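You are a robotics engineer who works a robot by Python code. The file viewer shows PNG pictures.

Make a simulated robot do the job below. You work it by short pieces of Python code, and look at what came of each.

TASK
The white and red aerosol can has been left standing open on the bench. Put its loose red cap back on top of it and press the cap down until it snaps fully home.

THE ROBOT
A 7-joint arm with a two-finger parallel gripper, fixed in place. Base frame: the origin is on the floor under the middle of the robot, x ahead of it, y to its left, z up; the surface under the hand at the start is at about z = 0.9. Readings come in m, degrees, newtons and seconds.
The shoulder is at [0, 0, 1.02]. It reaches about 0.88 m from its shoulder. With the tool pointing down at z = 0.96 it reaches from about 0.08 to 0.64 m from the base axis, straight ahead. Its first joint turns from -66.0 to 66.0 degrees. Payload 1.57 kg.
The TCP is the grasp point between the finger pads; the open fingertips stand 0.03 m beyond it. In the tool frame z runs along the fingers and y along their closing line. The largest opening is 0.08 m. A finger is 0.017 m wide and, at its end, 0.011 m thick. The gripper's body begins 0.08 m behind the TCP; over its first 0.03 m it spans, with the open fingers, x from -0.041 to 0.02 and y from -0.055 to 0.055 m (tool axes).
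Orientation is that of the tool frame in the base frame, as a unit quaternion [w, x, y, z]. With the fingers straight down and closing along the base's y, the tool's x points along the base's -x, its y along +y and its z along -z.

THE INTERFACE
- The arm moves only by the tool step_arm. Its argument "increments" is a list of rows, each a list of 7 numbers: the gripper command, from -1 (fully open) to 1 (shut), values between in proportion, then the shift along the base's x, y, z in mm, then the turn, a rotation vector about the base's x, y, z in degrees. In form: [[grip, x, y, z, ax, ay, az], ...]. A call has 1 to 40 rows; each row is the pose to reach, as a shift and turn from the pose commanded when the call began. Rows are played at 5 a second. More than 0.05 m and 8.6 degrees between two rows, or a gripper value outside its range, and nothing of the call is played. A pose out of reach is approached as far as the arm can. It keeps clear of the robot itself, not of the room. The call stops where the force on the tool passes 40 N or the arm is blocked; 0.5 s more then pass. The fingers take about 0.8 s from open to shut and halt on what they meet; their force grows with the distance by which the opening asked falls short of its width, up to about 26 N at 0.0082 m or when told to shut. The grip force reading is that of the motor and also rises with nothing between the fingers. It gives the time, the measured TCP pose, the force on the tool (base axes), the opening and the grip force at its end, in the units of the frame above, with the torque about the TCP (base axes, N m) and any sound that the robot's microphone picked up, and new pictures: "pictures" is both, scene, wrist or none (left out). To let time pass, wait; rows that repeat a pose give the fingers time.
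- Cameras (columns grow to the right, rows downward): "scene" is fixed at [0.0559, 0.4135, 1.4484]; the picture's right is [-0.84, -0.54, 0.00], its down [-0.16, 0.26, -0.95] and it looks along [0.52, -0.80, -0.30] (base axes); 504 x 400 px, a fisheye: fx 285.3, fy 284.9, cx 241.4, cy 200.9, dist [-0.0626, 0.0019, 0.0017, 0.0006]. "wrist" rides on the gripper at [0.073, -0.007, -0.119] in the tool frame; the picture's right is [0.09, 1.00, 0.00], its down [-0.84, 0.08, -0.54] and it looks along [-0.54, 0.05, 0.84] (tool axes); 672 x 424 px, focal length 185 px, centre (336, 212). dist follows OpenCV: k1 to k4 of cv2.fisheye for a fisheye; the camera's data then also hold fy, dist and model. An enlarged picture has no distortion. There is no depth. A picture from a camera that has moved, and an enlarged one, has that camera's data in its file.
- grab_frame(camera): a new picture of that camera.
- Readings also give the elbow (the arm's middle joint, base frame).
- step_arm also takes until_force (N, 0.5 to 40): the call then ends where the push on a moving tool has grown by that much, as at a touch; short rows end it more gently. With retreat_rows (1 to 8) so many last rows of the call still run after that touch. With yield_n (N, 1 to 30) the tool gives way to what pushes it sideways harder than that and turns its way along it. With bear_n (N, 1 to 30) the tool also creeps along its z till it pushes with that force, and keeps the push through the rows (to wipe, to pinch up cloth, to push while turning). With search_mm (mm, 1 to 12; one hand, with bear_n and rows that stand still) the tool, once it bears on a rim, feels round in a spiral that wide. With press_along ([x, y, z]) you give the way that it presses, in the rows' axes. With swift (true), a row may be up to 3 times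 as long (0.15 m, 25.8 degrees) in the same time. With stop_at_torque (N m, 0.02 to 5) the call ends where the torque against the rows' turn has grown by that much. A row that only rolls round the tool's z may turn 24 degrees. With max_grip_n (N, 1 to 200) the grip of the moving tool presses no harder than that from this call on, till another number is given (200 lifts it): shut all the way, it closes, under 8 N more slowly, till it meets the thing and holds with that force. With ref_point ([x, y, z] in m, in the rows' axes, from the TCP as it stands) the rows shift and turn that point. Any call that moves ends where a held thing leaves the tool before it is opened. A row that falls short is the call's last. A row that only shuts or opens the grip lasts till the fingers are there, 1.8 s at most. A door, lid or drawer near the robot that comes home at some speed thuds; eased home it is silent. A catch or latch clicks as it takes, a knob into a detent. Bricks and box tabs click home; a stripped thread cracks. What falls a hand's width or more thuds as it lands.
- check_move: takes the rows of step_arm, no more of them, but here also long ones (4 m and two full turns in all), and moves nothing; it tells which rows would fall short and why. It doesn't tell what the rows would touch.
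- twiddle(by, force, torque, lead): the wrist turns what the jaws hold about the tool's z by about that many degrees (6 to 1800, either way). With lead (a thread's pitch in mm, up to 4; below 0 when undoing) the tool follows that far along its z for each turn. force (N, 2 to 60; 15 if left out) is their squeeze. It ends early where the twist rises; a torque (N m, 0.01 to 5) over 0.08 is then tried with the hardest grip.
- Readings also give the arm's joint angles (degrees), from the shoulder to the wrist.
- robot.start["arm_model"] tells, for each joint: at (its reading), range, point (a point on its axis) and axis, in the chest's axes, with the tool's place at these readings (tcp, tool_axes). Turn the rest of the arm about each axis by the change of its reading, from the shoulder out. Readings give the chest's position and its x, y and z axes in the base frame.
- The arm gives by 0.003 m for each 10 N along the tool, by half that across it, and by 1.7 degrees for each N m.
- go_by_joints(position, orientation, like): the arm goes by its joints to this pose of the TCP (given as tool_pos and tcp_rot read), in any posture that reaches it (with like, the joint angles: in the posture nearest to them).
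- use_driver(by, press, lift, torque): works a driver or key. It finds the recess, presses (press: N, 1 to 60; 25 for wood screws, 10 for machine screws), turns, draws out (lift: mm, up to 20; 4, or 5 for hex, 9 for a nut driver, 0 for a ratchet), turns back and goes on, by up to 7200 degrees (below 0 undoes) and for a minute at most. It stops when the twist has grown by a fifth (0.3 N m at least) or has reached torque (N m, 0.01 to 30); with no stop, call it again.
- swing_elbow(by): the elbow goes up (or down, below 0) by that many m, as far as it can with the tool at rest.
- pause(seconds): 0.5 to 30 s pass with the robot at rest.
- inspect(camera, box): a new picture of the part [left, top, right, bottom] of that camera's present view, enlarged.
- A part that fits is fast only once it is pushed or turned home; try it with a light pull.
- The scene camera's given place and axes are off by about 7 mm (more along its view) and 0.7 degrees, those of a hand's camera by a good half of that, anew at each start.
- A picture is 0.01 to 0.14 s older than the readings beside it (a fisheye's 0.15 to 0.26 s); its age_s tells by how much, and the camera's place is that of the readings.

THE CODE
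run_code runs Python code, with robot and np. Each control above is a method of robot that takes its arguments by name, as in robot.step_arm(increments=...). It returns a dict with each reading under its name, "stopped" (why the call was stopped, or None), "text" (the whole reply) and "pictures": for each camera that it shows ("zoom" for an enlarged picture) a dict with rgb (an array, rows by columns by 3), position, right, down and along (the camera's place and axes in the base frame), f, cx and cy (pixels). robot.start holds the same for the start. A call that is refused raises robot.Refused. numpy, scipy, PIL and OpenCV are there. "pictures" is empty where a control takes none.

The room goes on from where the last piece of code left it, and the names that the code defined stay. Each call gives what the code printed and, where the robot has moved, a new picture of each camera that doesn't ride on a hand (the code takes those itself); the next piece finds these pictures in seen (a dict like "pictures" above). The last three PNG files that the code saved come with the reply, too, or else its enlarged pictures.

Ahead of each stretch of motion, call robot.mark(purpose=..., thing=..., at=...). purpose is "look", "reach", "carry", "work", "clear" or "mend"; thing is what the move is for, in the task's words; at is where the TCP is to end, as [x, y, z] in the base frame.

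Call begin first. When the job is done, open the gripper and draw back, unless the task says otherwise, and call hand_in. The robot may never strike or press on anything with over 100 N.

Request:
begin()

```text
The code runs in /workdir/runs/start0.
t: 0.0
tool_pos: [0.2374, -0.2959, 1.1724]
tcp_rot: [0.0, 0.0, 1.0, 0.0]
force: [0.2, 0.3, 0.4]
torque: [0.03, 0.02, -0.03]
gripper_width: 0.0798
grip_force: 0.0
joint angles: [51.3, 6.0, 7.0, 79.5, 0.0, 87.5, -51.3]
elbow: [0.0544, -0.0693, 1.3777]
chest position: [0.001, -0.0003, 1.0198]
chest axes: [[1.0, 0.0, 0.0], [0.0, 1.0, 0.0], [0.0, 0.0, 1.0]]
at 0 s; pictures: scene
```

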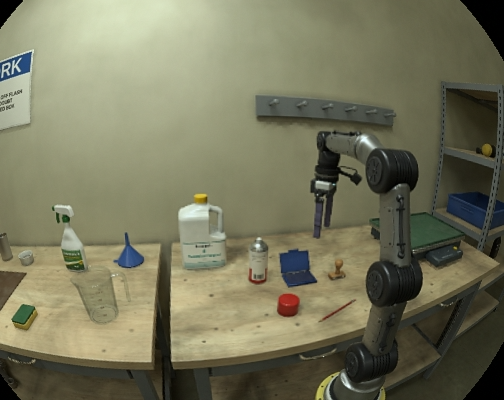

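```python
print(robot.start.keys())
print(robot.start['text'])
for k,v in robot.start['pictures'].items():
    print(k,{a:b for a,b in v.items() if a!='rgb'})
print(robot.start['arm_model'])
from PIL import Image
w=robot.grab_frame(camera='wrist')
print(w['text'])
W0=w['pictures']['wrist']
print({a:b for a,b in W0.items() if a!='rgb'})
Image.fromarray(W0['rgb']).resize((1344,848),Image.LANCZOS).save('w0.png')
z=robot.inspect(camera='scene',box=[230,225,330,325])
Z0=z['pictures']['zoom']
print({a:b for a,b in Z0.items() if a!='rgb'},Z0['rgb'].shape)
Image.fromarray(Z0['rgb']).save('z0.png')
```

```text
dict_keys(['stopped', 'text', 't', 'tool_pos', 'tcp_rot', 'force', 'torque', 'gripper_width', 'grip_force', 'joint angles', 'elbow', 'chest position', 'chest axes', 'pictures', 'arm_model'])
t: 0.0
tool_pos: [0.2374, -0.2959, 1.1724]
tcp_rot: [0.0, 0.0, 1.0, 0.0]
force: [0.2, 0.3, 0.4]
torque: [0.03, 0.02, -0.03]
gripper_width: 0.0798
grip_force: 0.0
joint angles: [51.3, 6.0, 7.0, 79.5, 0.0, 87.5, -51.3]
elbow: [0.0544, -0.0693, 1.3777]
chest position: [0.001, -0.0003, 1.0198]
chest axes: [[1.0, 0.0, 0.0], [0.0, 1.0, 0.0], [0.0, 0.0, 1.0]]
scene {'position': array([0.0559, 0.4135, 1.4484]), 'right': array([-0.8402, -0.5423,  0.    ]), 'down': array([-0.1646,  0.2551, -0.9528]), 'along': array([ 0.5167, -0.8005, -0.3036]), 'f': 285.3, 'cx': 241.4, 'cy': 200.9, 'fy': 284.9, 'dist': array([-0.0626,  0.0019,  0.0017,  0.0006]), 'model': 'fisheye', 'age_s': 0.226}
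wrist {'position': array([ 0.1643, -0.303 ,  1.2927]), 'right': array([-9.310e-02,  9.956e-01,  4.000e-04]), 'down': array([0.8376, 0.0782, 0.5406]), 'along': array([ 0.5382,  0.0507, -0.8413]), 'f': 184.6, 'cx': 336.0, 'cy': 212.0, 'age_s': 0.033}
{'at': [51.32, 6.01, 6.96, 79.52, -0.01, 87.51, -51.32], 'range': [[-64.0, 64.0], [-84.0, 118.0], [-26.0, 95.0], [2.0, 147.0], [-164.0, 164.0], [-115.0, 115.0], [-172.0, 172.0]], 'point': [[0.0, 0.0, -0.118], [0.0, 0.0, 0.0], [0.0121, -0.0151, 0.1838], [0.0554, -0.0693, 0.3574], [0.1142, -0.1427, 0.3821], [0.2375, -0.2967, 0.3735], [0.2375, -0.2967, 0.3075]], 'axis': [[0.0, 0.0, -1.0], [0.7806, 0.625, 0.0], [0.7806, 0.625, 0.0], [0.7806, 0.625, 0.0], [0.6244, -0.7799, -0.0433], [0.7806, 0.625, -0.0001], [0.0, -0.0001, -1.0]], 'slides': [False, False, False, False, False, False, False], 'tcp': [0.2375, -0.2967, 0.1525], 'tool_axes': [[-1.0, 0.0, 0.0], [0.0, 1.0, -0.0001], [0.0, -0.0001, -1.0]]}
taken
{'position': array([ 0.1643, -0.303 ,  1.2927]), 'right': array([-9.310e-02,  9.956e-01,  4.000e-04]), 'down': array([0.8376, 0.0782, 0.5406]), 'along': array([ 0.5382,  0.0507, -0.8413]), 'f': 184.6, 'cx': 336.0, 'cy': 212.0, 'age_s': 0.033}
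{'position': array([0.0559, 0.4135, 1.4484]), 'right': array([-0.8402, -0.5423,  0.    ]), 'down': array([-0.1646,  0.2551, -0.9528]), 'along': array([ 0.5167, -0.8005, -0.3036]), 'f': 1232.9, 'cx': 61.4, 'cy': -104.7, 'age_s': 0.226} (504, 504, 3)
at 0 s; pictures: w0.png, z0.png
```

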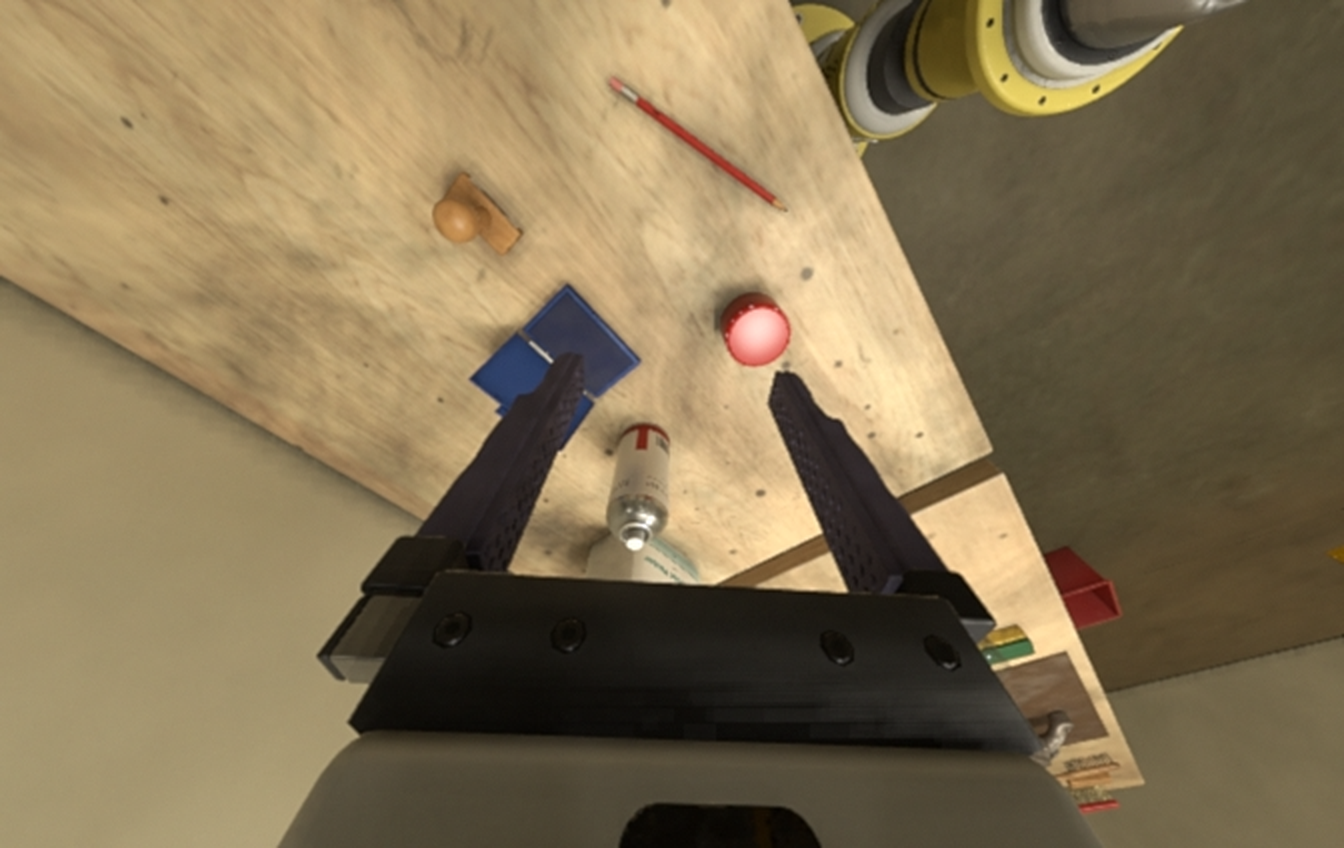

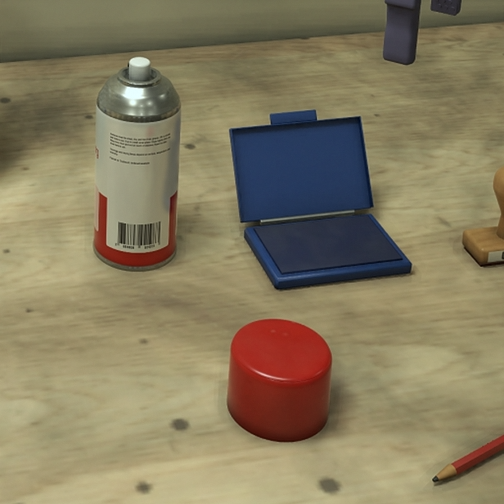

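```python
def info(p): return {a:(np.round(b,4).tolist() if hasattr(b,'shape') else b) for a,b in p.items() if a!='rgb'}
def zoom(cam,box,name):
    z=robot.inspect(camera=cam,box=box)['pictures']['zoom']
    print(name,info(z),z['rgb'].shape)
    Image.fromarray(z['rgb']).save(name+'.png')
    return z
Zs_can=zoom('scene',[226,228,290,292],'zs_can')
Zs_cap=zoom('scene',[260,275,320,335],'zs_cap')
Zw=zoom('wrist',[280,130,420,290],'zw')
```

```text
zs_can {'position': [0.0559, 0.4135, 1.4484], 'right': [-0.8402, -0.5423, 0.0], 'down': [-0.1646, 0.2551, -0.9528], 'along': [0.5167, -0.8005, -0.3036], 'f': 1880.2, 'cx': 135.7, 'cy': -155.5, 'age_s': 0.226} (504, 504, 3)
zs_cap {'position': [0.0559, 0.4135, 1.4484], 'right': [-0.8402, -0.5423, 0.0], 'down': [-0.1646, 0.2551, -0.9528], 'along': [0.5167, -0.8005, -0.3036], 'f': 1876.8, 'cx': -105.8, 'cy': -502.4, 'age_s': 0.226} (504, 504, 3)
zw {'position': [0.1643, -0.303, 1.2927], 'right': [-0.0931, 0.9956, 0.0004], 'down': [0.8376, 0.0782, 0.5406], 'along': [0.5382, 0.0507, -0.8413], 'f': 489.1, 'cx': 298.9, 'cy': 217.3, 'age_s': 0.033} (424, 672, 3)
at 0 s; pictures: zs_can.png, zs_cap.png, zw.png
```

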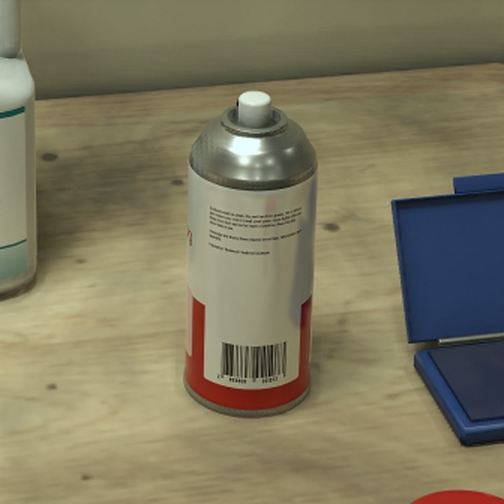

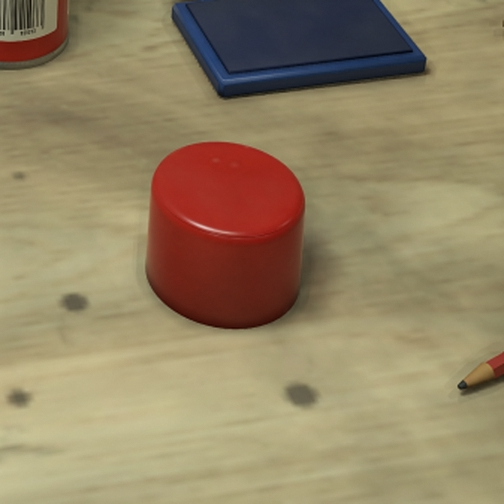

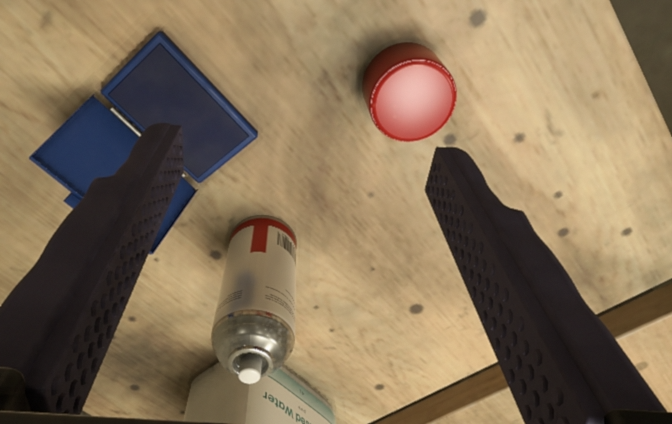

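```python
def ray(p,u,v):
    d=p['along']+p['right']*(u-p['cx'])/p['f']+p['down']*(v-p['cy'])/p['f']
    return np.array(p['position']),d/np.linalg.norm(d)
def tri(rs):
    A=np.zeros((3,3));b=np.zeros(3)
    for o,d in rs:
        M=np.eye(3)-np.outer(d,d);A+=M;b+=M@o
    x=np.linalg.solve(A,b)
    return np.round(x,4),[round(float(np.linalg.norm(np.cross(x-o,d))),4) for o,d in rs]
def proj(p,X):
    d=np.asarray(X)-p['position']
    return np.stack([p['cx']+p['f']*(d@p['right'])/(d@p['along']),p['cy']+p['f']*(d@p['down'])/(d@p['along'])],-1)
def onz(p,u,v,z):
    o,d=ray(p,u,v);return o+d*(z-o[2])/d[2]
print('cap top',tri([ray(Zs_cap,228,189),ray(Zw,413,100)]))
print('nozzle',tri([ray(Zs_can,254,98),ray(Zw,249,375)]))
print('knot',tri([ray(Zs_cap,301,394),ray(Zw,478,18)]))
print('knot2',tri([ray(Zs_cap,74,301),ray(Zw,450,140)]))
print('knot3',tri([ray(Zs_cap,19,397),ray(Zw,519,137)]))
print('pencil',tri([ray(Zs_cap,460,386),ray(W0,787/2,210/2)]))
print('pad corner',tri([ray(Zs_cap,222,86),ray(Zw,258,133)]))
```

```text
cap top (array([ 0.2858, -0.2062,  0.9415]), [0.0069, 0.0069])
nozzle (array([ 0.4559, -0.3122,  1.0559]), [0.0008, 0.0008])
knot (array([ 0.2323, -0.1601,  0.9013]), [0.0079, 0.0079])
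knot2 (array([ 0.3301, -0.1556,  0.9016]), [0.0062, 0.0062])
knot3 (array([ 0.3223, -0.0972,  0.9026]), [0.007, 0.007])
pencil (array([ 0.1809, -0.1953,  0.9043]), [0.0087, 0.0087])
pad corner (array([ 0.3378, -0.3219,  0.9032]), [0.0056, 0.0056])
at 0 s; pictures: none, as the robot has not moved
```

```python
print(onz(Zw,413,100,0.9415),onz(Zs_cap,228,189,0.9415))
print('jug',)
from scipy.spatial.transform import Rotation as Rot
def ease(n):
    t=np.arange(1,n+1)/n
    return 3*t**2-2*t**3
cmd=np.array([0.2374,-0.2959,1.1724])
tgt=np.array([0.282,-0.211,1.015])
rows=[[-1,*((tgt-cmd)*1000*s),0,0,0] for s in ease(9)]
print(robot.check_move(increments=rows)['text'])
robot.mark(purpose='reach',thing='red cap',at=tgt.tolist())
r=robot.step_arm(increments=rows,pictures='wrist')
cmd=tgt.copy()
print(r['text'])
R1=r
W1=robot.grab_frame(camera='wrist')['pictures']['wrist']
print(info(W1))
Image.fromarray(W1['rgb']).resize((1344,848),Image.LANCZOS).save('w1.png')
```

```text
[ 0.2784661  -0.20742612  0.9415    ] [ 0.29334051 -0.20829133  0.9415    ]
jug
every row is in reach
t: 2.2
tool_pos: [0.2822, -0.2141, 1.0145]
tcp_rot: [0.0, 0.0, 1.0, 0.0]
force: [-0.5, 0.8, -0.5]
torque: [-0.03, 0.02, -0.02]
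gripper_width: 0.0798
grip_force: 0.1
joint angles: [37.0, -0.4, 21.6, 101.2, -0.1, 57.6, -37.0]
elbow: [0.0754, -0.0555, 1.3676]
joints allow a turn about the tool's z of: [210.0, -130.0]
chest position: [0.001, -0.0003, 1.0198]
chest axes: [[1.0, 0.0, 0.0], [0.0, 1.0, 0.0], [0.0, 0.0, 1.0]]
{'position': [0.2088, -0.2194, 1.1346], 'right': [-0.0935, 0.9956, -0.0004], 'down': [0.8363, 0.0787, 0.5427], 'along': [0.5403, 0.0503, -0.84], 'f': 184.6, 'cx': 336.0, 'cy': 212.0, 'age_s': 0.04}
at 2 s; pictures: scene, w1.png
```

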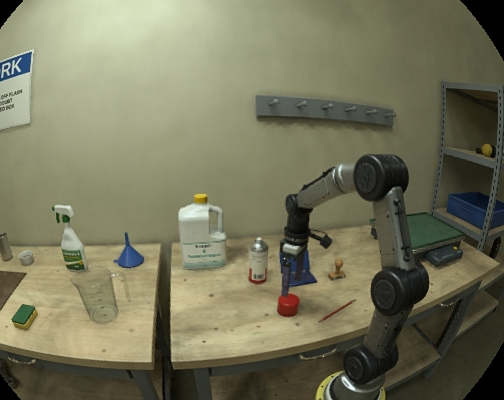

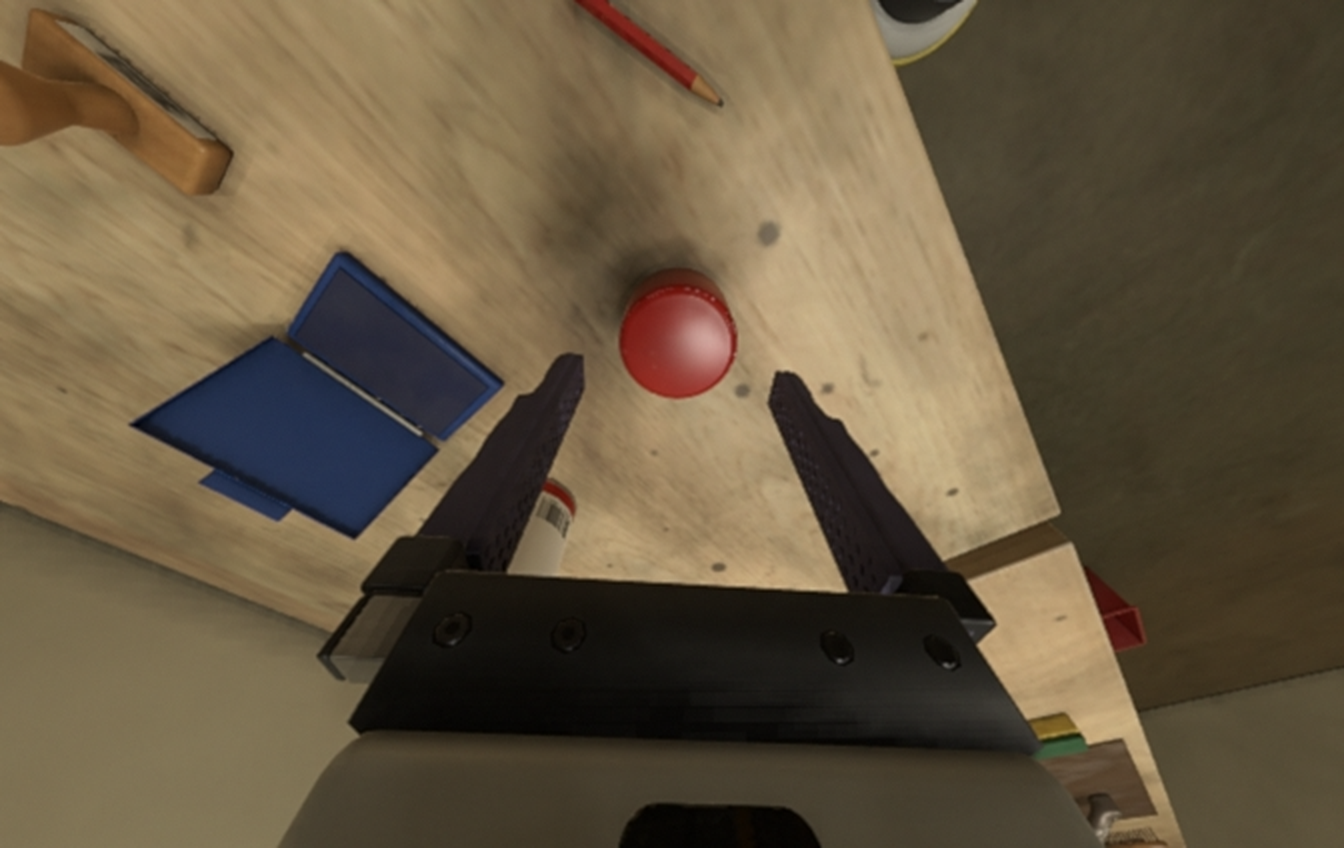

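```python
g=robot.grab_frame(camera='wrist');print(g.keys(),info(g['pictures']['wrist']))
W1=g['pictures']['wrist']
Zw1=zoom('wrist',[270,120,412,210],'zw1')
Zs1=zoom('scene',[255,255,325,325],'zs1')
```

```text
dict_keys(['stopped', 'text', 'taken', 'pictures']) {'position': [0.2088, -0.2194, 1.1346], 'right': [-0.0935, 0.9956, -0.0004], 'down': [0.8363, 0.0787, 0.5427], 'along': [0.5403, 0.0503, -0.84], 'f': 184.6, 'cx': 336.0, 'cy': 212.0, 'age_s': 0.04}
zw1 {'position': [0.2088, -0.2194, 1.1346], 'right': [-0.0935, 0.9956, -0.0004], 'down': [0.8363, 0.0787, 0.5427], 'along': [0.5403, 0.0503, -0.84], 'f': 869.5, 'cx': 312.4, 'cy': 433.4, 'age_s': 0.04} (424, 672, 3)
zs1 {'position': [0.0559, 0.4135, 1.4484], 'right': [-0.8402, -0.5423, 0.0], 'down': [-0.1646, 0.2551, -0.9528], 'along': [0.5167, -0.8005, -0.3036], 'f': 1690.0, 'cx': -68.2, 'cy': -326.2, 'age_s': 0.233} (504, 504, 3)
at 2 s; pictures: zw1.png, zs1.png
```

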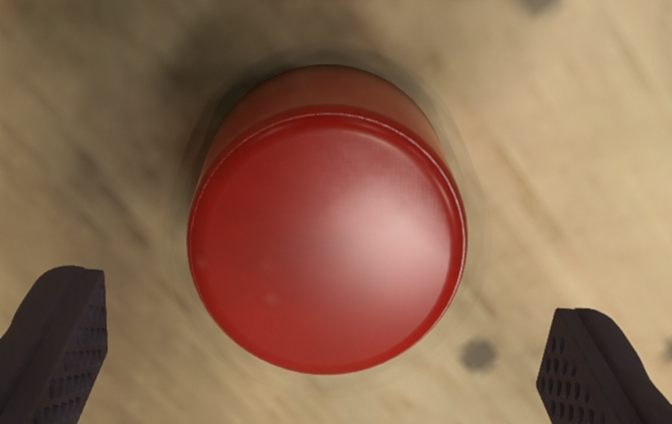

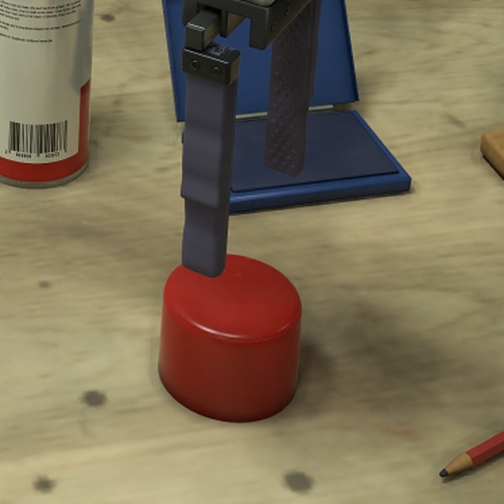

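```python
T1=W1['position']+np.array([0.0731,0.0071,-0.1203]);print(T1)
for sx in(-1,1):
  for sy in(-1,1):
    print(sx,sy,proj(Zw1,T1+[sx*0.0085,sy*0.0399,-0.03]), proj(Zs1,T1+[sx*0.0085,sy*0.0399,-0.03]))
print('cap top',tri([ray(Zw1,327,243),ray(Zw,413,100)]))
print('knot2',tri([ray(Zw1,478,355),ray(Zw,450,140)]))
print('knot',tri([ray(W1,768.5/2,233/2),ray(Zw,478,18)]))
print('pencil',tri([ray(W1,722/2,104/2),ray(W0,787/2,210/2)]))
print('pad',tri([ray(W1,504/2,382/2),ray(Zw,258,133)]))
import cv2
def redmask(rgb):
    a=rgb.astype(float);return (a[...,0]-a[...,1])/(a[...,0]+a[...,1]+1)
Image.fromarray(np.clip(redmask(Zw1['rgb'])*400,0,255).astype(np.uint8)).save('m.png')
```

```text
[ 0.2819 -0.2123  1.0143]
-1 -1 [101.78846657 269.18637328] [315.00800247 182.3502217 ]
-1 1 [529.42059467 306.61206541] [247.64451656 274.9569054 ]
1 -1 [105.06320514 351.40840429] [280.40875839 170.78232512]
1 1 [509.87608627 384.93267687] [210.83144849 261.26556922]
cap top (array([ 0.2758, -0.2101,  0.9519]), [0.0007, 0.0007])
knot2 (array([ 0.3164, -0.1635,  0.9198]), [0.0004, 0.0004])
knot (array([ 0.225 , -0.1631,  0.9035]), [0.0012, 0.0012])
pencil (array([ 0.1732, -0.198 ,  0.9049]), [0.0013, 0.0013])
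pad (array([ 0.3292, -0.3217,  0.9108]), [0.0007, 0.0007])
at 2 s; pictures: m.png
```

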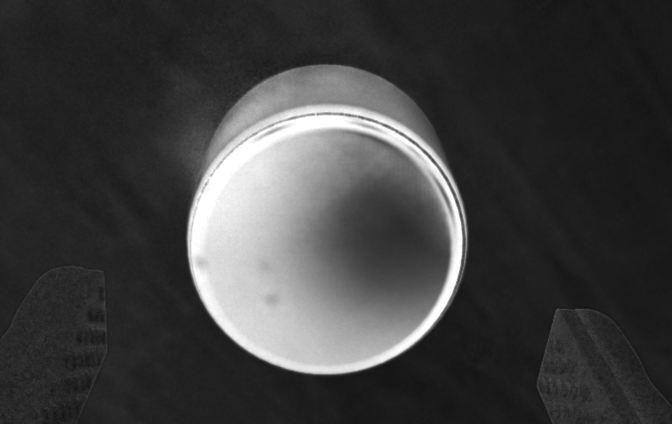

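```python
Zs_b=zoom('scene',[225,230,365,370],'zs_b')
Zw1b=zoom('wrist',[200,0,540,215],'zw1b')
def ortho(p,z=0.9,x0=0.12,y0=-0.5,n=(450,500),res=0.001):
    xs=x0+np.arange(n[0])*res;ys=y0+np.arange(n[1])*res
    X=np.stack([*np.meshgrid(xs,ys,indexing='ij'),np.full(n,z)],-1)
    uv=proj(p,X).astype(np.float32)
    return cv2.remap(p['rgb'],uv[...,0]-0.5,uv[...,1]-0.5,cv2.INTER_CUBIC)
Image.fromarray(np.hstack([ortho(W0),ortho(Zw1b),ortho(Zs_b)])).save('o.png')
```

```text
zs_b {'position': [0.0559, 0.4135, 1.4484], 'right': [-0.8402, -0.5423, 0.0], 'down': [-0.1646, 0.2551, -0.9528], 'along': [0.5167, -0.8005, -0.3036], 'f': 755.3, 'cx': 64.9, 'cy': -78.0, 'age_s': 0.233} (504, 504, 3)
zw1b {'position': [0.2088, -0.2194, 1.1346], 'right': [-0.0935, 0.9956, -0.0004], 'down': [0.8363, 0.0787, 0.5427], 'along': [0.5403, 0.0503, -0.84], 'f': 364.0, 'cx': 268.9, 'cy': 418.1, 'age_s': 0.04} (424, 672, 3)
at 2 s; pictures: zs_b.png, zw1b.png, o.png
```

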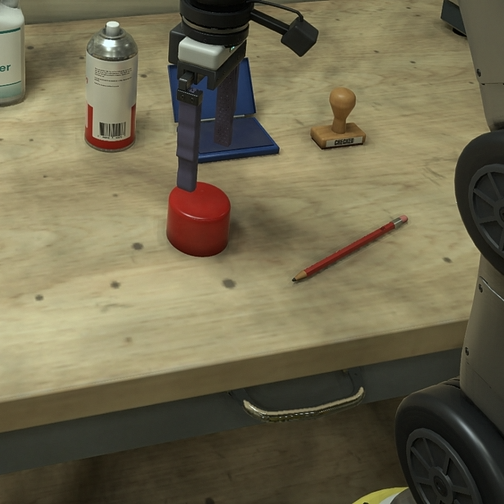

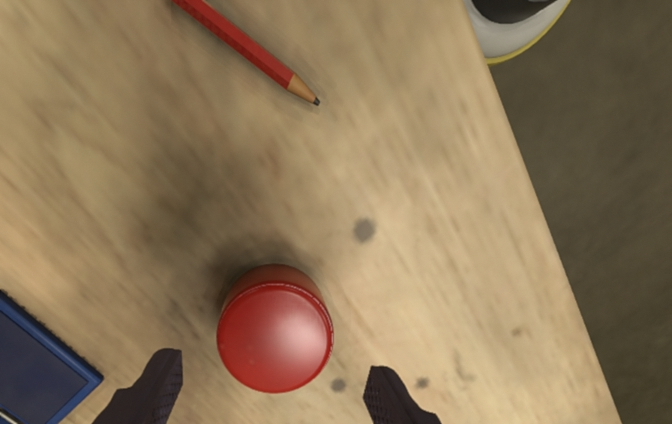

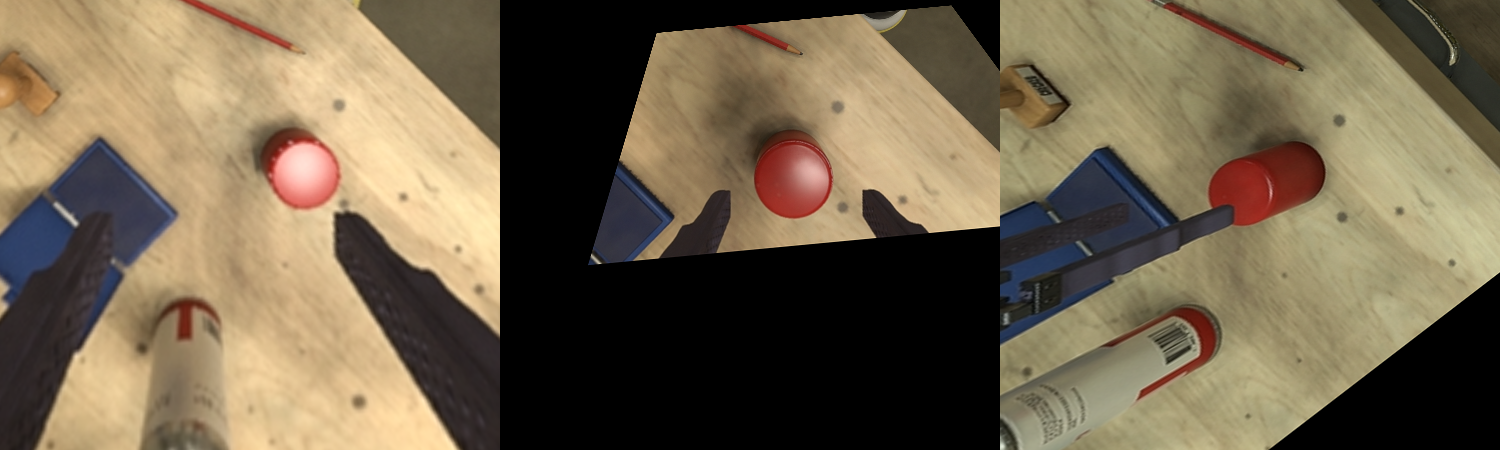

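```python
from scipy.optimize import least_squares
from scipy import ndimage as ndi
def spot(p,u,v,r):
    g=p['rgb'].astype(float).mean(2)
    for _ in range(3):
        yy,xx=np.mgrid[0:g.shape[0],0:g.shape[1]]
        d=np.hypot(xx+0.5-u,yy+0.5-v)
        bg=np.median(g[(d>r)&(d<r*1.3+1)]);m=d<=r
        w=np.clip(bg-g,0,None)*m; w=np.clip(w-0.35*w.max(),0,None)
        u=(w*(xx+0.5)).sum()/w.sum();v=(w*(yy+0.5)).sum()/w.sum()
    return u,v
for p in (W0,W1,Zw,Zw1,Zw1b): p['cam']='w'
for p in (Zs_can,Zs_cap,Zs1,Zs_b): p['cam']='s'
knots={'A':[(Zw,478,18,13),(Zw1b,364,230,16),(Zs_cap,301,394,22)],
'B':[(Zw,450,139,7),(Zw1,478,355,24),(Zs_cap,74,301,18)],
'C':[(Zw,519,137,8),(Zw1b,422,383,9),(Zs_cap,19,397,16)],
'D':[(Zw,563,232,8),(Zs_b,39,298,6)],
'E':[(Zw,627,231,8),(W1,476,246,4)],
'F':[(Zw,416,309,10),(W1,359,283.5,4.5)],
'H':[(Zw,373,254,5),(W1,327,226.5,3),(Zs_cap,19,176,9)],
'I':[(Zw1b,517,332,7),(W0,448,165.5,3)]}
obs={k:[(p,*spot(p,u,v,r)) for p,u,v,r in L] for k,L in knots.items()}
for k,L in obs.items(): print(k,[(round(u,1),round(v,1)) for p,u,v in L],[np.round(onz(p,u,v,0.9)[:2],4).tolist() for p,u,v in L])
free={'noz':[(Zs_can,254,98),(Zw,249.5,375.5)],'pen':[(Zs_cap,459,387),(Zw1b,319,103.5),(W0,393.7,105.2)]}
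def corr(p,c):
    q=dict(p)
    k=c[:6] if p['cam']=='w' else c[6:12]
    R=Rot.from_rotvec(k[3:6]).as_matrix()
    q['position']=p['position']+k[:3]
    for a in('right','down','along'): q[a]=R@p[a]
    return q
fing=[(Zw1,T1+[-.0085,-.0399,-.03],104,271,4),(Zw1,T1+[.0085,-.0399,-.03],107,349,4),(Zw1,T1+[-.0085,.0399,-.03],556,308,4),(Zw1,T1+[.0085,.0399,-.03],537,385,4),
(Zs1,T1+[0,-.0399,-.03],282.5,174,2),(Zs1,T1+[0,.047,-.03],205,274,4)]
names=list(obs);fn=list(free)
def res(x):
    c=x[:12];zb=x[12];fl=x[13];out=[c[:3]/0.003,c[3:6]/0.005,c[6:9]/0.006,c[9:12]/0.009,[(zb-0.9)/0.01,fl/0.002]]
    for i,k in enumerate(names):
        X=np.array([x[14+2*i],x[15+2*i],zb])
        for p,u,v in obs[k]:
            out.append((proj(corr(p,c),X)-[u,v])/p['f']/0.002)
    o=14+2*len(names)
    for i,k in enumerate(fn):
        for p,u,v in free[k]:
            out.append((proj(corr(p,c),x[o+3*i:o+3*i+3])-[u,v])/p['f']/0.003)
    for p,X,u,v,s in fing:
        X=X+np.array([0,np.sign(X[1]-T1[1])*fl,0])
        out.append((proj(corr(p,c),X)-[u,v])/s)
    return np.concatenate(out)
x0=np.concatenate([np.zeros(12),[0.9,0],*[onz(*obs[k][0],0.9)[:2] for k in names],[.456,-.312,1.056],[.175,-.198,.904]])
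s=least_squares(res,x0,x_scale=0.001);C=s.x[:12]
print(np.round(C[:3]*1000,1),np.degrees(C[3:6]).round(2),np.round(C[6:9]*1000,1),np.degrees(C[9:12]).round(2),'zb',s.x[12],'fl',s.x[13],s.x[-6:].round(4),s.cost)
print(np.round(s.fun,1))
print('cap top',tri([ray(corr(Zw1,C),327,243),ray(corr(Zw,C),413,100),ray(corr(Zs_cap,C),228,189)]))
```

```text
A [(np.float64(477.2), np.float64(18.3)), (np.float64(363.1), np.float64(230.6)), (np.float64(301.3), np.float64(394.7))] [[0.2248, -0.1617], [0.2267, -0.1634], [0.2407, -0.1618]]
B [(np.float64(450.2), np.float64(139.6)), (np.float64(479.6), np.float64(355.2)), (np.float64(74.5), np.float64(302.9))] [[0.3237, -0.1564], [0.3268, -0.1575], [0.3371, -0.1585]]
C [(np.float64(519.5), np.float64(138.0)), (np.float64(422.4), np.float64(383.4)), (np.float64(18.9), np.float64(398.2))] [[0.3167, -0.097], [0.3196, -0.0977], [0.3312, -0.1012]]
D [(np.float64(563.3), np.float64(232.6)), (np.float64(39.2), np.float64(297.8))] [[0.4093, -0.0212], [0.3826, -0.0485]]
E [(np.float64(627.0), np.float64(231.8)), (np.float64(476.4), np.float64(246.1))] [[0.4026, 0.0401], [0.4066, 0.0412]]
F [(np.float64(416.2), np.float64(309.0)), (np.float64(359.3), np.float64(283.7))] [[0.5214, -0.1416], [0.5269, -0.1424]]
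H [(np.float64(370.0), np.float64(256.9)), (np.float64(327.1), np.float64(226.5)), (np.float64(19.4), np.float64(176.2))] [[0.456, -0.2036], [0.3883, -0.217], [0.3954, -0.2164]]
I [(np.float64(516.8), np.float64(332.2)), (np.float64(448.1), np.float64(165.9))] [[0.2765, -0.0475], [0.274, -0.0473]]
[ 4.1  0.6 -0.3] [-1.28  1.09 -0.  ] [-21.7  34.3  34. ] [0.41 0.13 0.06] zb 0.890812785863369 fl 0.0017942136795594695 [ 0.4522 -0.3164  1.054   0.1716 -0.2019  0.8914] 1358.6228993597622
[  1.4   0.2  -0.1  -4.5   3.8  -0.   -3.6   5.7   5.7   0.8   0.2   0.1
  -0.9   0.9   0.7   5.8  -0.1  -2.    4.1   0.1   0.9   6.8  -0.3  -2.7
   4.3   1.    1.7   6.9  -0.6  -2.2   5.5   1.3  -2.5  -7.3  -9.8  -1.1
   1.9   5.1  -1.2  -3.8   0.9   5.   -0.6  -4.   -1.3 -37.8   0.3  23.8
  -6.8  -2.5  -1.4  -3.7   2.3   6.    1.6   2.8  -0.2   1.1   2.7   1.1
   0.3  -0.7  -0.6   2.7   0.5  -1.5   0.4  -0.1   0.4   0.1  -0.1   0.9
  -0.6  -0.9   0.3  -0.8]
cap top (array([ 0.2825, -0.2129,  0.9339]), [0.0003, 0.0055, 0.0052])
at 2 s; pictures: none, as the robot has not moved
```

```python
del obs['D']; obs['H']=obs['H'][1:]
names=list(obs)
x0=np.concatenate([np.zeros(12),[0.9,0],*[onz(*obs[k][0],0.9)[:2] for k in names],[.456,-.312,1.056],[.175,-.198,.904]])
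s=least_squares(res,x0,x_scale=0.001);C=s.x[:12];ZB=s.x[12]
print(np.round(C[:3]*1000,1),np.degrees(C[3:6]).round(2),np.round(C[6:9]*1000,1),np.degrees(C[9:12]).round(2),'zb',s.x[12],'fl',s.x[13],s.x[-6:].round(4),s.cost)
print(np.round(s.fun,1))
print('cap top',tri([ray(corr(Zw1,C),327,243),ray(corr(Zw,C),413,100),ray(corr(Zs_cap,C),228,189)]))
def capcontour(p,seed,th):
    m=(ndi.gaussian_filter(redmask(p['rgb']),0.7)>th)
    m=ndi.binary_fill_holes(ndi.binary_closing(m,iterations=2))
    lab,_=ndi.label(m);m=(lab==lab[seed[1],seed[0]]).astype(np.uint8)
    c=max(cv2.findContours(m,cv2.RETR_EXTERNAL,cv2.CHAIN_APPROX_NONE)[0],key=len)[:,0,:]+0.5
    return c
th=np.linspace(0,2*np.pi,180,endpoint=False)
def ring(c,r,z): return np.stack([c[0]+r*np.cos(th),c[1]+r*np.sin(th),np.full_like(th,z)],-1)
def capmodel(c,r,z0,h,f=0.003,rt=None):
    rt=r if rt is None else rt
    return np.vstack([ring(c,r,z0)]+[ring(c,rt-f+f*np.cos(a),z0+h-f+f*np.sin(a)) for a in np.radians([0,30,60,90])])
dirs=np.stack([np.cos(np.linspace(0,2*np.pi,48,endpoint=False)),np.sin(np.linspace(0,2*np.pi,48,endpoint=False))],0)
cs=[(Zw1,capcontour(Zw1,(327,243),0.2)),(Zs_cap,capcontour(Zs_cap,(228,230),0.25)),(Zw,capcontour(Zw,(413,100),0.22))]
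def rc(x):
    M=capmodel(x[:2],x[2],ZB,x[3],rt=x[4])
    return np.concatenate([((proj(corr(p,C),M)@dirs).max(0)-(c@dirs).max(0)-0.5) for p,c in cs])
s2=least_squares(rc,[.28,-.21,.032,.045,.032],x_scale=0.001,loss='soft_l1');print(s2.x.round(4),np.abs(s2.fun).reshape(3,-1).mean(1))
ims=[]
for p,c in cs:
    im=p['rgb'].copy()
    for u,v in proj(corr(p,C),capmodel(s2.x[:2],s2.x[2],ZB,s2.x[3],rt=s2.x[4]))[::3]: cv2.circle(im,(int(u),int(v)),0,(0,255,0),-1)
    for u,v in c[::3]: cv2.circle(im,(int(u),int(v)),0,(0,0,255),-1)
    ims.append(im[:424])
Image.fromarray(np.hstack(ims[:2])).save('fit.png')
```

```text
[ 1.8 -1.4 -6.8] [-0.13 -0.57 -0.46] [-5.9  2.7  1.7] [-0.3   0.54  0.14] zb 0.8992107479729773 fl 0.0006714249442912603 [ 0.4524 -0.3157  1.0571  0.1794 -0.2004  0.9027] 12.763677988013367
[ 0.6 -0.5 -2.3 -0.4 -2.  -1.6 -1.   0.4  0.3 -0.6  1.   0.3 -0.1  0.3
 -0.3  0.2  0.3  0.2  1.3 -0.   0.   0.3  0.  -0.1  0.2 -0.1 -0.1  0.2
  0.  -0.   0.2  0.2  0.1  0.3 -0.1 -0.2 -0.1  0.7  0.1 -0.6  0.1 -0.3
 -0.4 -0.7  0.1 -0.1 -0.1  0.2 -0.3 -0.6  0.  -0.2  1.1  0.2  0.2 -0.1
 -0.4  0.6 -0.3 -0.9 -0.   1.   0.2 -0.9 -0.4  0.2 -0.8  0.4 -0.5  0.2]
cap top (array([ 0.2837, -0.2118,  0.9404]), [0.0013, 0.0008, 0.0021])
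[ 0.2848 -0.2118  0.0326  0.0428  0.0322] [1.36559525 1.31801668 0.52747668]
at 2 s; pictures: fit.png
```

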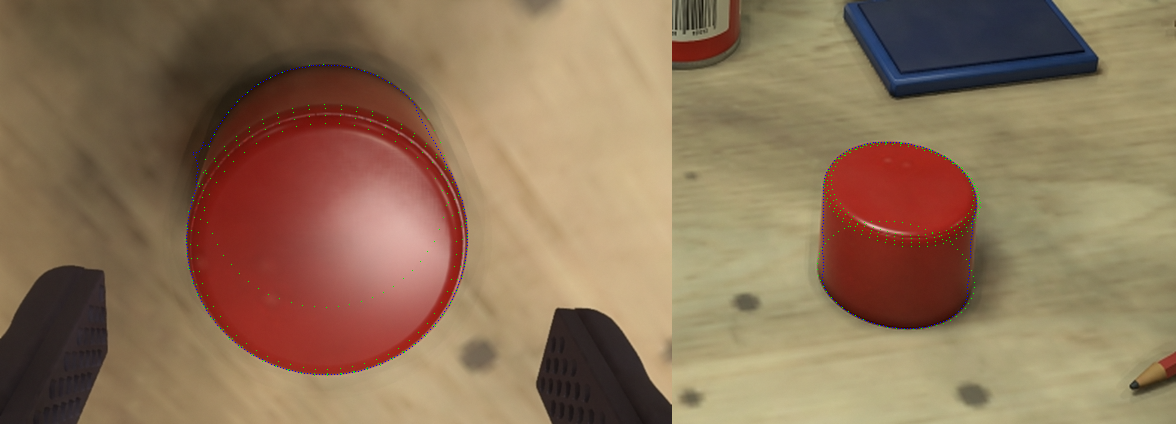

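```python
CAP=s2.x.copy()
tgt=np.array([0.2848,-0.2114,0.939])
d=(tgt-cmd)*1000
rows=[[-1,d[0]*min(1,2*s_),d[1]*min(1,2*s_),d[2]*s_,0,0,0] for s_ in ease(7)]
robot.mark(purpose='reach',thing='red cap',at=tgt.tolist())
r=robot.step_arm(increments=rows);cmd=tgt.copy()
print(r['text'])
if r['stopped'] is None and abs(r['force'][2])<5:
    r=robot.step_arm(increments=[[1,0,0,0,0,0,0]],pictures='wrist')
    print(r['text'])
    R2=r
    Zw2=zoom('wrist',[250,130,430,244],'zw2');Zw2['cam']='w'
    Zs2=zoom('scene',[260,275,320,335],'zs2');Zs2['cam']='s'
```

```text
t: 4.0
tool_pos: [0.2842, -0.2119, 0.9365]
tcp_rot: [0.0, 0.0, 1.0, 0.0]
force: [0.1, 0.5, 0.3]
torque: [0.02, -0.02, 0.01]
gripper_width: 0.0798
grip_force: 0.0
joint angles: [36.6, 3.3, 28.2, 104.2, 0.0, 44.3, -36.6]
elbow: [0.1071, -0.0782, 1.3475]
joints allow a turn about the tool's z of: [210.0, -130.0]
chest position: [0.001, -0.0003, 1.0198]
chest axes: [[1.0, 0.0, 0.0], [0.0, 1.0, 0.0], [0.0, 0.0, 1.0]]
t: 5.1
tool_pos: [0.2842, -0.2111, 0.9383]
tcp_rot: [0.0, 0.0, 1.0, 0.0]
force: [-0.7, -0.6, -0.8]
mean force: [0.06, -0.17, 0.02]
torque: [0.01, 0.01, 0.01]
gripper_width: 0.0651
grip_force: 26.2
joint angles: [36.6, 3.3, 28.1, 104.2, 0.0, 44.5, -36.6]
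elbow: [0.1025, -0.0802, 1.3476]
joints allow a turn about the tool's z of: [210.0, -130.0]
chest position: [0.001, -0.0003, 1.0198]
chest axes: [[1.0, 0.0, 0.0], [0.0, 1.0, 0.0], [0.0, 0.0, 1.0]]
zw2 {'position': [0.2114, -0.2191, 1.0588], 'right': [-0.0918, 0.9957, -0.0002], 'down': [0.837, 0.0773, 0.5417], 'along': [0.5393, 0.0495, -0.8406], 'f': 686.4, 'cx': 321.1, 'cy': 305.0, 'age_s': 0.025} (424, 672, 3)
zs2 {'position': [0.0559, 0.4135, 1.4484], 'right': [-0.8402, -0.5423, 0.0], 'down': [-0.1646, 0.2551, -0.9528], 'along': [0.5167, -0.8005, -0.3036], 'f': 1876.8, 'cx': -105.8, 'cy': -502.4, 'age_s': 0.218} (504, 504, 3)
at 5 s; pictures: scene, zw2.png, zs2.png
```

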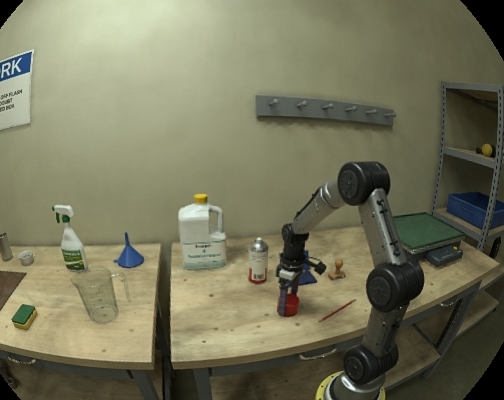

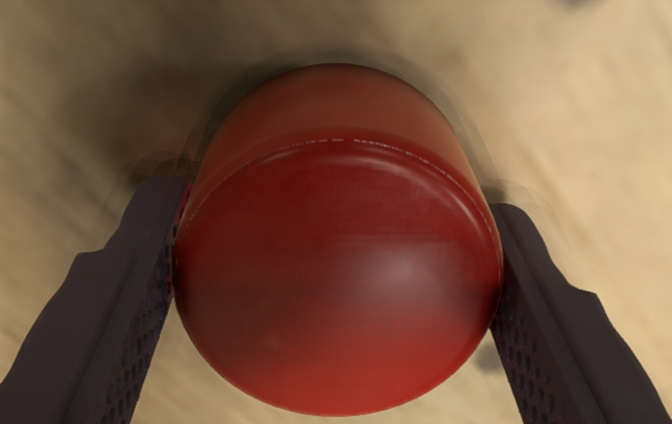

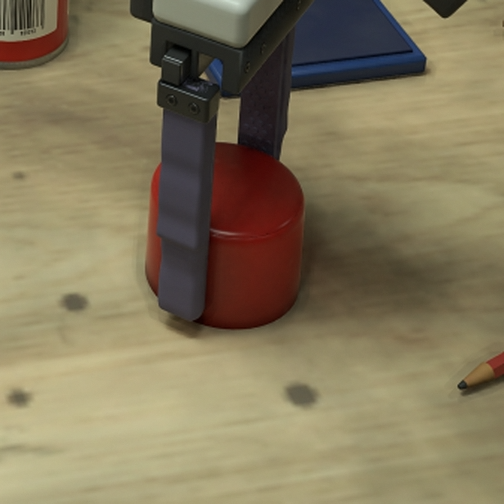

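```python
T2=np.array(R2['tool_pos'])
def overlay(p,pts,scale=2,box=None,col=(0,255,0)):
    im=cv2.resize(p['rgb'],None,fx=scale,fy=scale,interpolation=cv2.INTER_CUBIC)
    for u,v in proj(corr(p,C),pts)*scale: cv2.circle(im,(int(u),int(v)),1,col,-1)
    if box: im=im[box[1]*scale:box[3]*scale,box[0]*scale:box[2]*scale]
    return im
cc=[0.4524,-0.3157]
pts=np.vstack([ring(cc,0.033,ZB),ring(cc,0.033,1.02),ring(cc,0.016,1.043),ring(cc,0.008,1.057)])[::4]
a=overlay(Zs_can,pts,2,[150,70,350,430]);b=overlay(Zw,pts,4,[190,210,320,390])
Image.fromarray(np.hstack([a,b])).save('can.png')
Image.fromarray(overlay(Zw2,capmodel(CAP[:2],CAP[2],ZB,CAP[3],rt=CAP[4])[::3],2)).save('capw.png')
```

```text
at 5 s; pictures: can.png, capw.png
```

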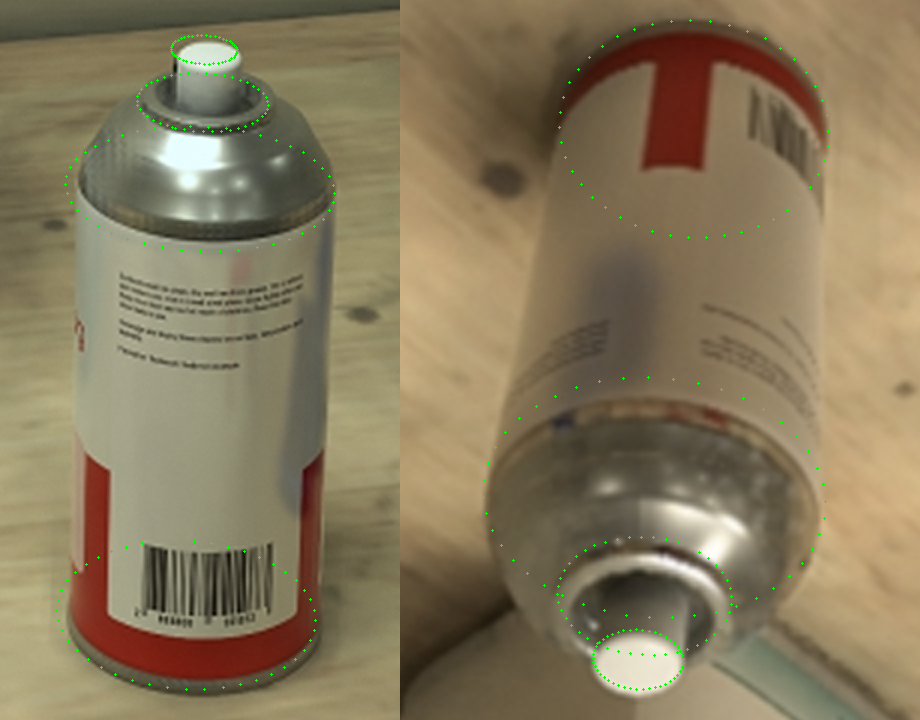

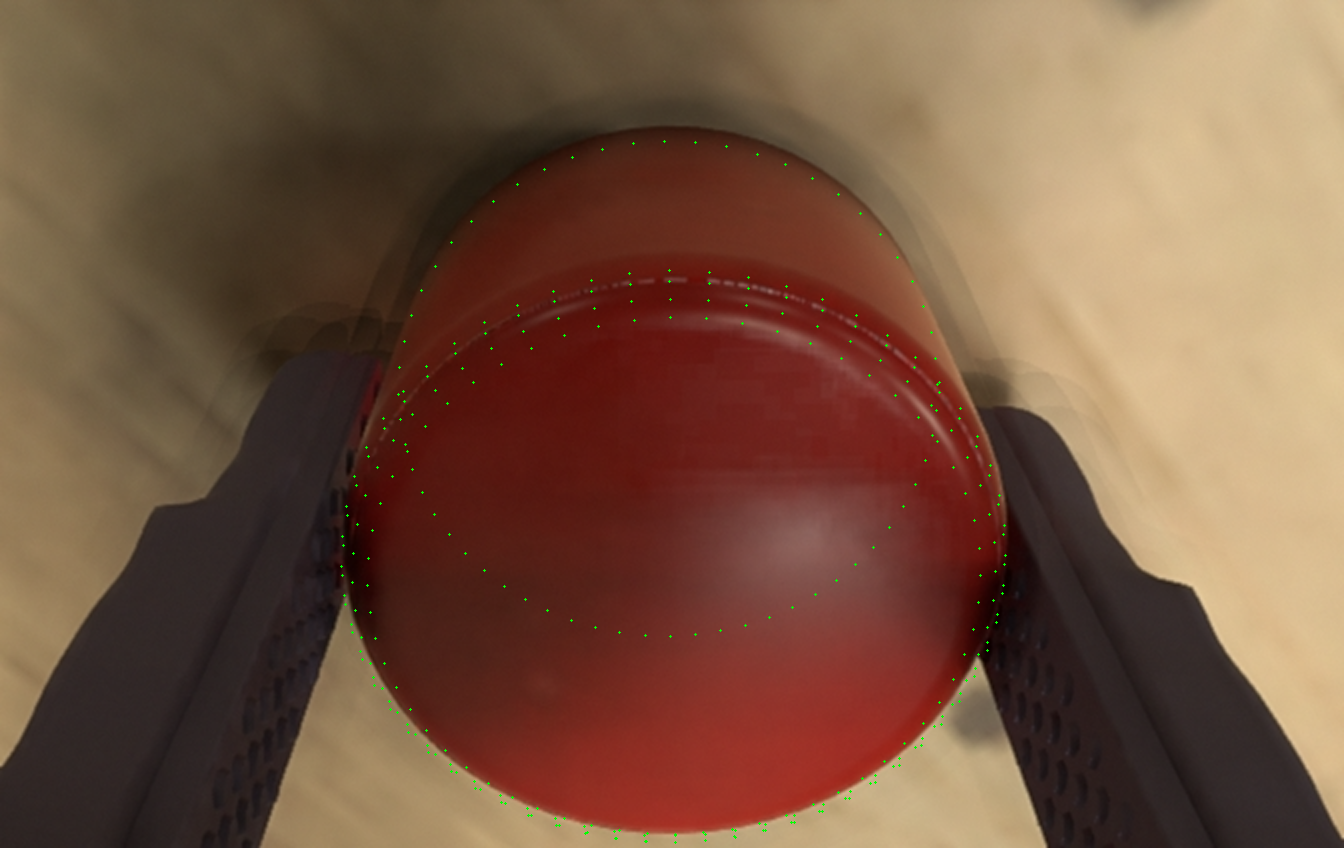

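```python
print('jug near corners',onz(corr(Zs_b,C),24,97,0.9),onz(corr(Zw,C),190,385,0.9),onz(corr(Zw,C),290,368,0.9))
off=np.array([0.2842-0.2842,-0.2118+0.2111])  # cap centre - TCP
tgt=np.array([0.4517,-0.3155,1.087])
P0=cmd.copy();top=1.128
ctrl=np.array([P0,P0+[0,0,0.10],[P0[0]+0.02,P0[1]-0.012,top+0.02],[tgt[0]-0.01,tgt[1]+0.006,top+0.025],[tgt[0],tgt[1],top+0.005],tgt])
from math import comb
def bez(t): n=len(ctrl)-1;return sum(comb(n,i)*t**i*(1-t)**(n-i)*ctrl[i] for i in range(n+1))
tt=np.linspace(0,1,400);PP=np.array([bez(t) for t in tt]);L=np.r_[0,np.cumsum(np.linalg.norm(np.diff(PP,axis=0),axis=1))]
path=np.array([[np.interp(s_*L[-1],L,PP[:,k]) for k in range(3)] for s_ in ease(18)])
for p in path: print(p.round(3),'dist',round(np.linalg.norm(p[:2]-tgt[:2]),3),'rim z',round(p[2]-0.039,3))
rows=[[1,*((p-P0)*1000),0,0,0] for p in path]
print(robot.check_move(increments=rows)['text'])
```

```text
jug near corners [ 0.59520295 -0.33075523  0.9       ] [ 0.67363502 -0.39523415  0.9       ] [ 0.63189322 -0.27615331  0.9       ]
[ 0.285 -0.211  0.942] dist 0.197 rim z 0.903
[ 0.285 -0.211  0.951] dist 0.197 rim z 0.912
[ 0.285 -0.212  0.965] dist 0.196 rim z 0.926
[ 0.287 -0.213  0.983] dist 0.194 rim z 0.944
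[ 0.29  -0.215  1.004] dist 0.191 rim z 0.965
[ 0.296 -0.218  1.028] dist 0.184 rim z 0.989
[ 0.305 -0.224  1.052] dist 0.173 rim z 1.013
[ 0.318 -0.232  1.076] dist 0.157 rim z 1.037
[ 0.335 -0.243  1.096] dist 0.137 rim z 1.057
[ 0.355 -0.255  1.113] dist 0.114 rim z 1.074
[ 0.377 -0.269  1.124] dist 0.088 rim z 1.085
[ 0.399 -0.283  1.13 ] dist 0.062 rim z 1.091
[ 0.42  -0.296  1.131] dist 0.038 rim z 1.092
[ 0.437 -0.307  1.125] dist 0.017 rim z 1.086
[ 0.448 -0.313  1.112] dist 0.004 rim z 1.073
[ 0.451 -0.315  1.099] dist 0.001 rim z 1.06
[ 0.452 -0.315  1.09 ] dist 0.0 rim z 1.051
[ 0.452 -0.316  1.087] dist 0.0 rim z 1.048
every row is in reach
at 5 s; pictures: scene
```

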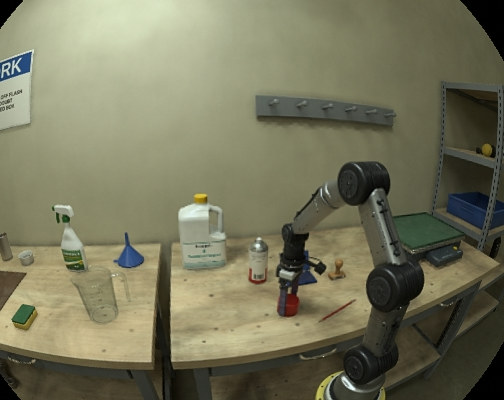

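```python
robot.mark(purpose='carry',thing='red cap',at=tgt.tolist())
r=robot.step_arm(increments=rows,pictures='wrist');cmd=tgt.copy();R3=r
print(r['text'])
Zs3=zoom('scene',[226,212,296,292],'zs3');Zs3['cam']='s'
Zw3=zoom('wrist',[250,110,430,244],'zw3');Zw3['cam']='w'
```

```text
t: 9.1
tool_pos: [0.4524, -0.3156, 1.0874]
tcp_rot: [0.0, 0.0, 1.0, 0.0]
force: [-1.0, -0.6, -0.1]
torque: [0.0, 0.02, 0.0]
gripper_width: 0.065
grip_force: 25.8
joint angles: [34.9, 38.6, 3.4, 48.6, 0.0, 89.4, -34.9]
elbow: [0.2151, -0.1475, 1.2833]
joints allow a turn about the tool's z of: [200.0, -130.0]
chest position: [0.001, -0.0003, 1.0198]
chest axes: [[1.0, 0.0, 0.0], [0.0, 1.0, 0.0], [0.0, 0.0, 1.0]]
zs3 {'position': [0.0559, 0.4135, 1.4484], 'right': [-0.8402, -0.5423, 0.0], 'down': [-0.1646, 0.2551, -0.9528], 'along': [0.5167, -0.8005, -0.3036], 'f': 1681.9, 'cx': 129.0, 'cy': -66.3, 'age_s': 0.23} (504, 504, 3)
zw3 {'position': [0.3781, -0.3225, 1.2051], 'right': [-0.0916, 0.9958, -0.0007], 'down': [0.8371, 0.0774, 0.5414], 'along': [0.5392, 0.0491, -0.8407], 'f': 584.0, 'cx': 323.3, 'cy': 322.7, 'age_s': 0.037} (424, 672, 3)
at 9 s; pictures: scene, zs3.png, zw3.png
```

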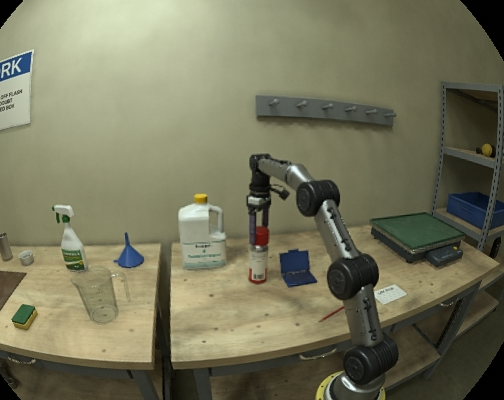

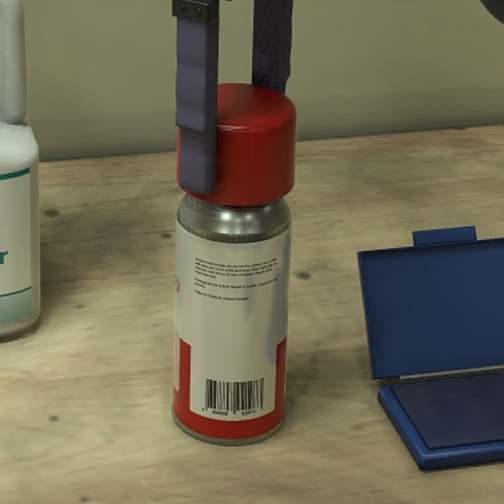

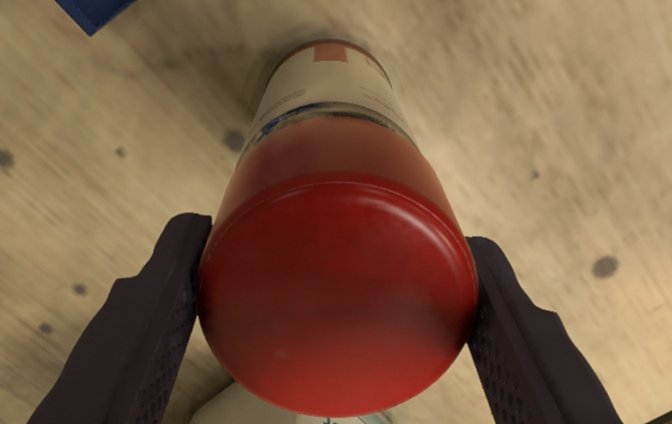

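```python
Zs3b=zoom('scene',[240,222,280,262],'zs3b');Zs3b['cam']='s'
Zw3b=zoom('wrist',[280,115,392,186],'zw3b');Zw3b['cam']='w'
T3=Zw3b['position']+np.array([0.0731,0.0071,-0.1203]);print(T3)
Image.fromarray(cv2.resize(Zs3b['rgb'],None,fx=2,fy=2,interpolation=cv2.INTER_CUBIC)).save('zs3b.png')
Image.fromarray(cv2.resize(Zw3b['rgb'],None,fx=2,fy=2,interpolation=cv2.INTER_CUBIC)).save('zw3b.png')
```

```text
zs3b {'position': [0.0559, 0.4135, 1.4484], 'right': [-0.8402, -0.5423, 0.0], 'down': [-0.1646, 0.2551, -0.9528], 'along': [0.5167, -0.8005, -0.3036], 'f': 1880.2, 'cx': 125.8, 'cy': -25.0, 'age_s': 0.23} (504, 504, 3)
zw3b {'position': [0.3781, -0.3225, 1.2051], 'right': [-0.0916, 0.9958, -0.0007], 'down': [0.8371, 0.0774, 0.5414], 'along': [0.5392, 0.0491, -0.8407], 'f': 1102.2, 'cx': 336.0, 'cy': 579.3, 'age_s': 0.037} (424, 672, 3)
[ 0.4512 -0.3154  1.0848]
at 9 s; pictures: zs3b.png, zw3b.png
```

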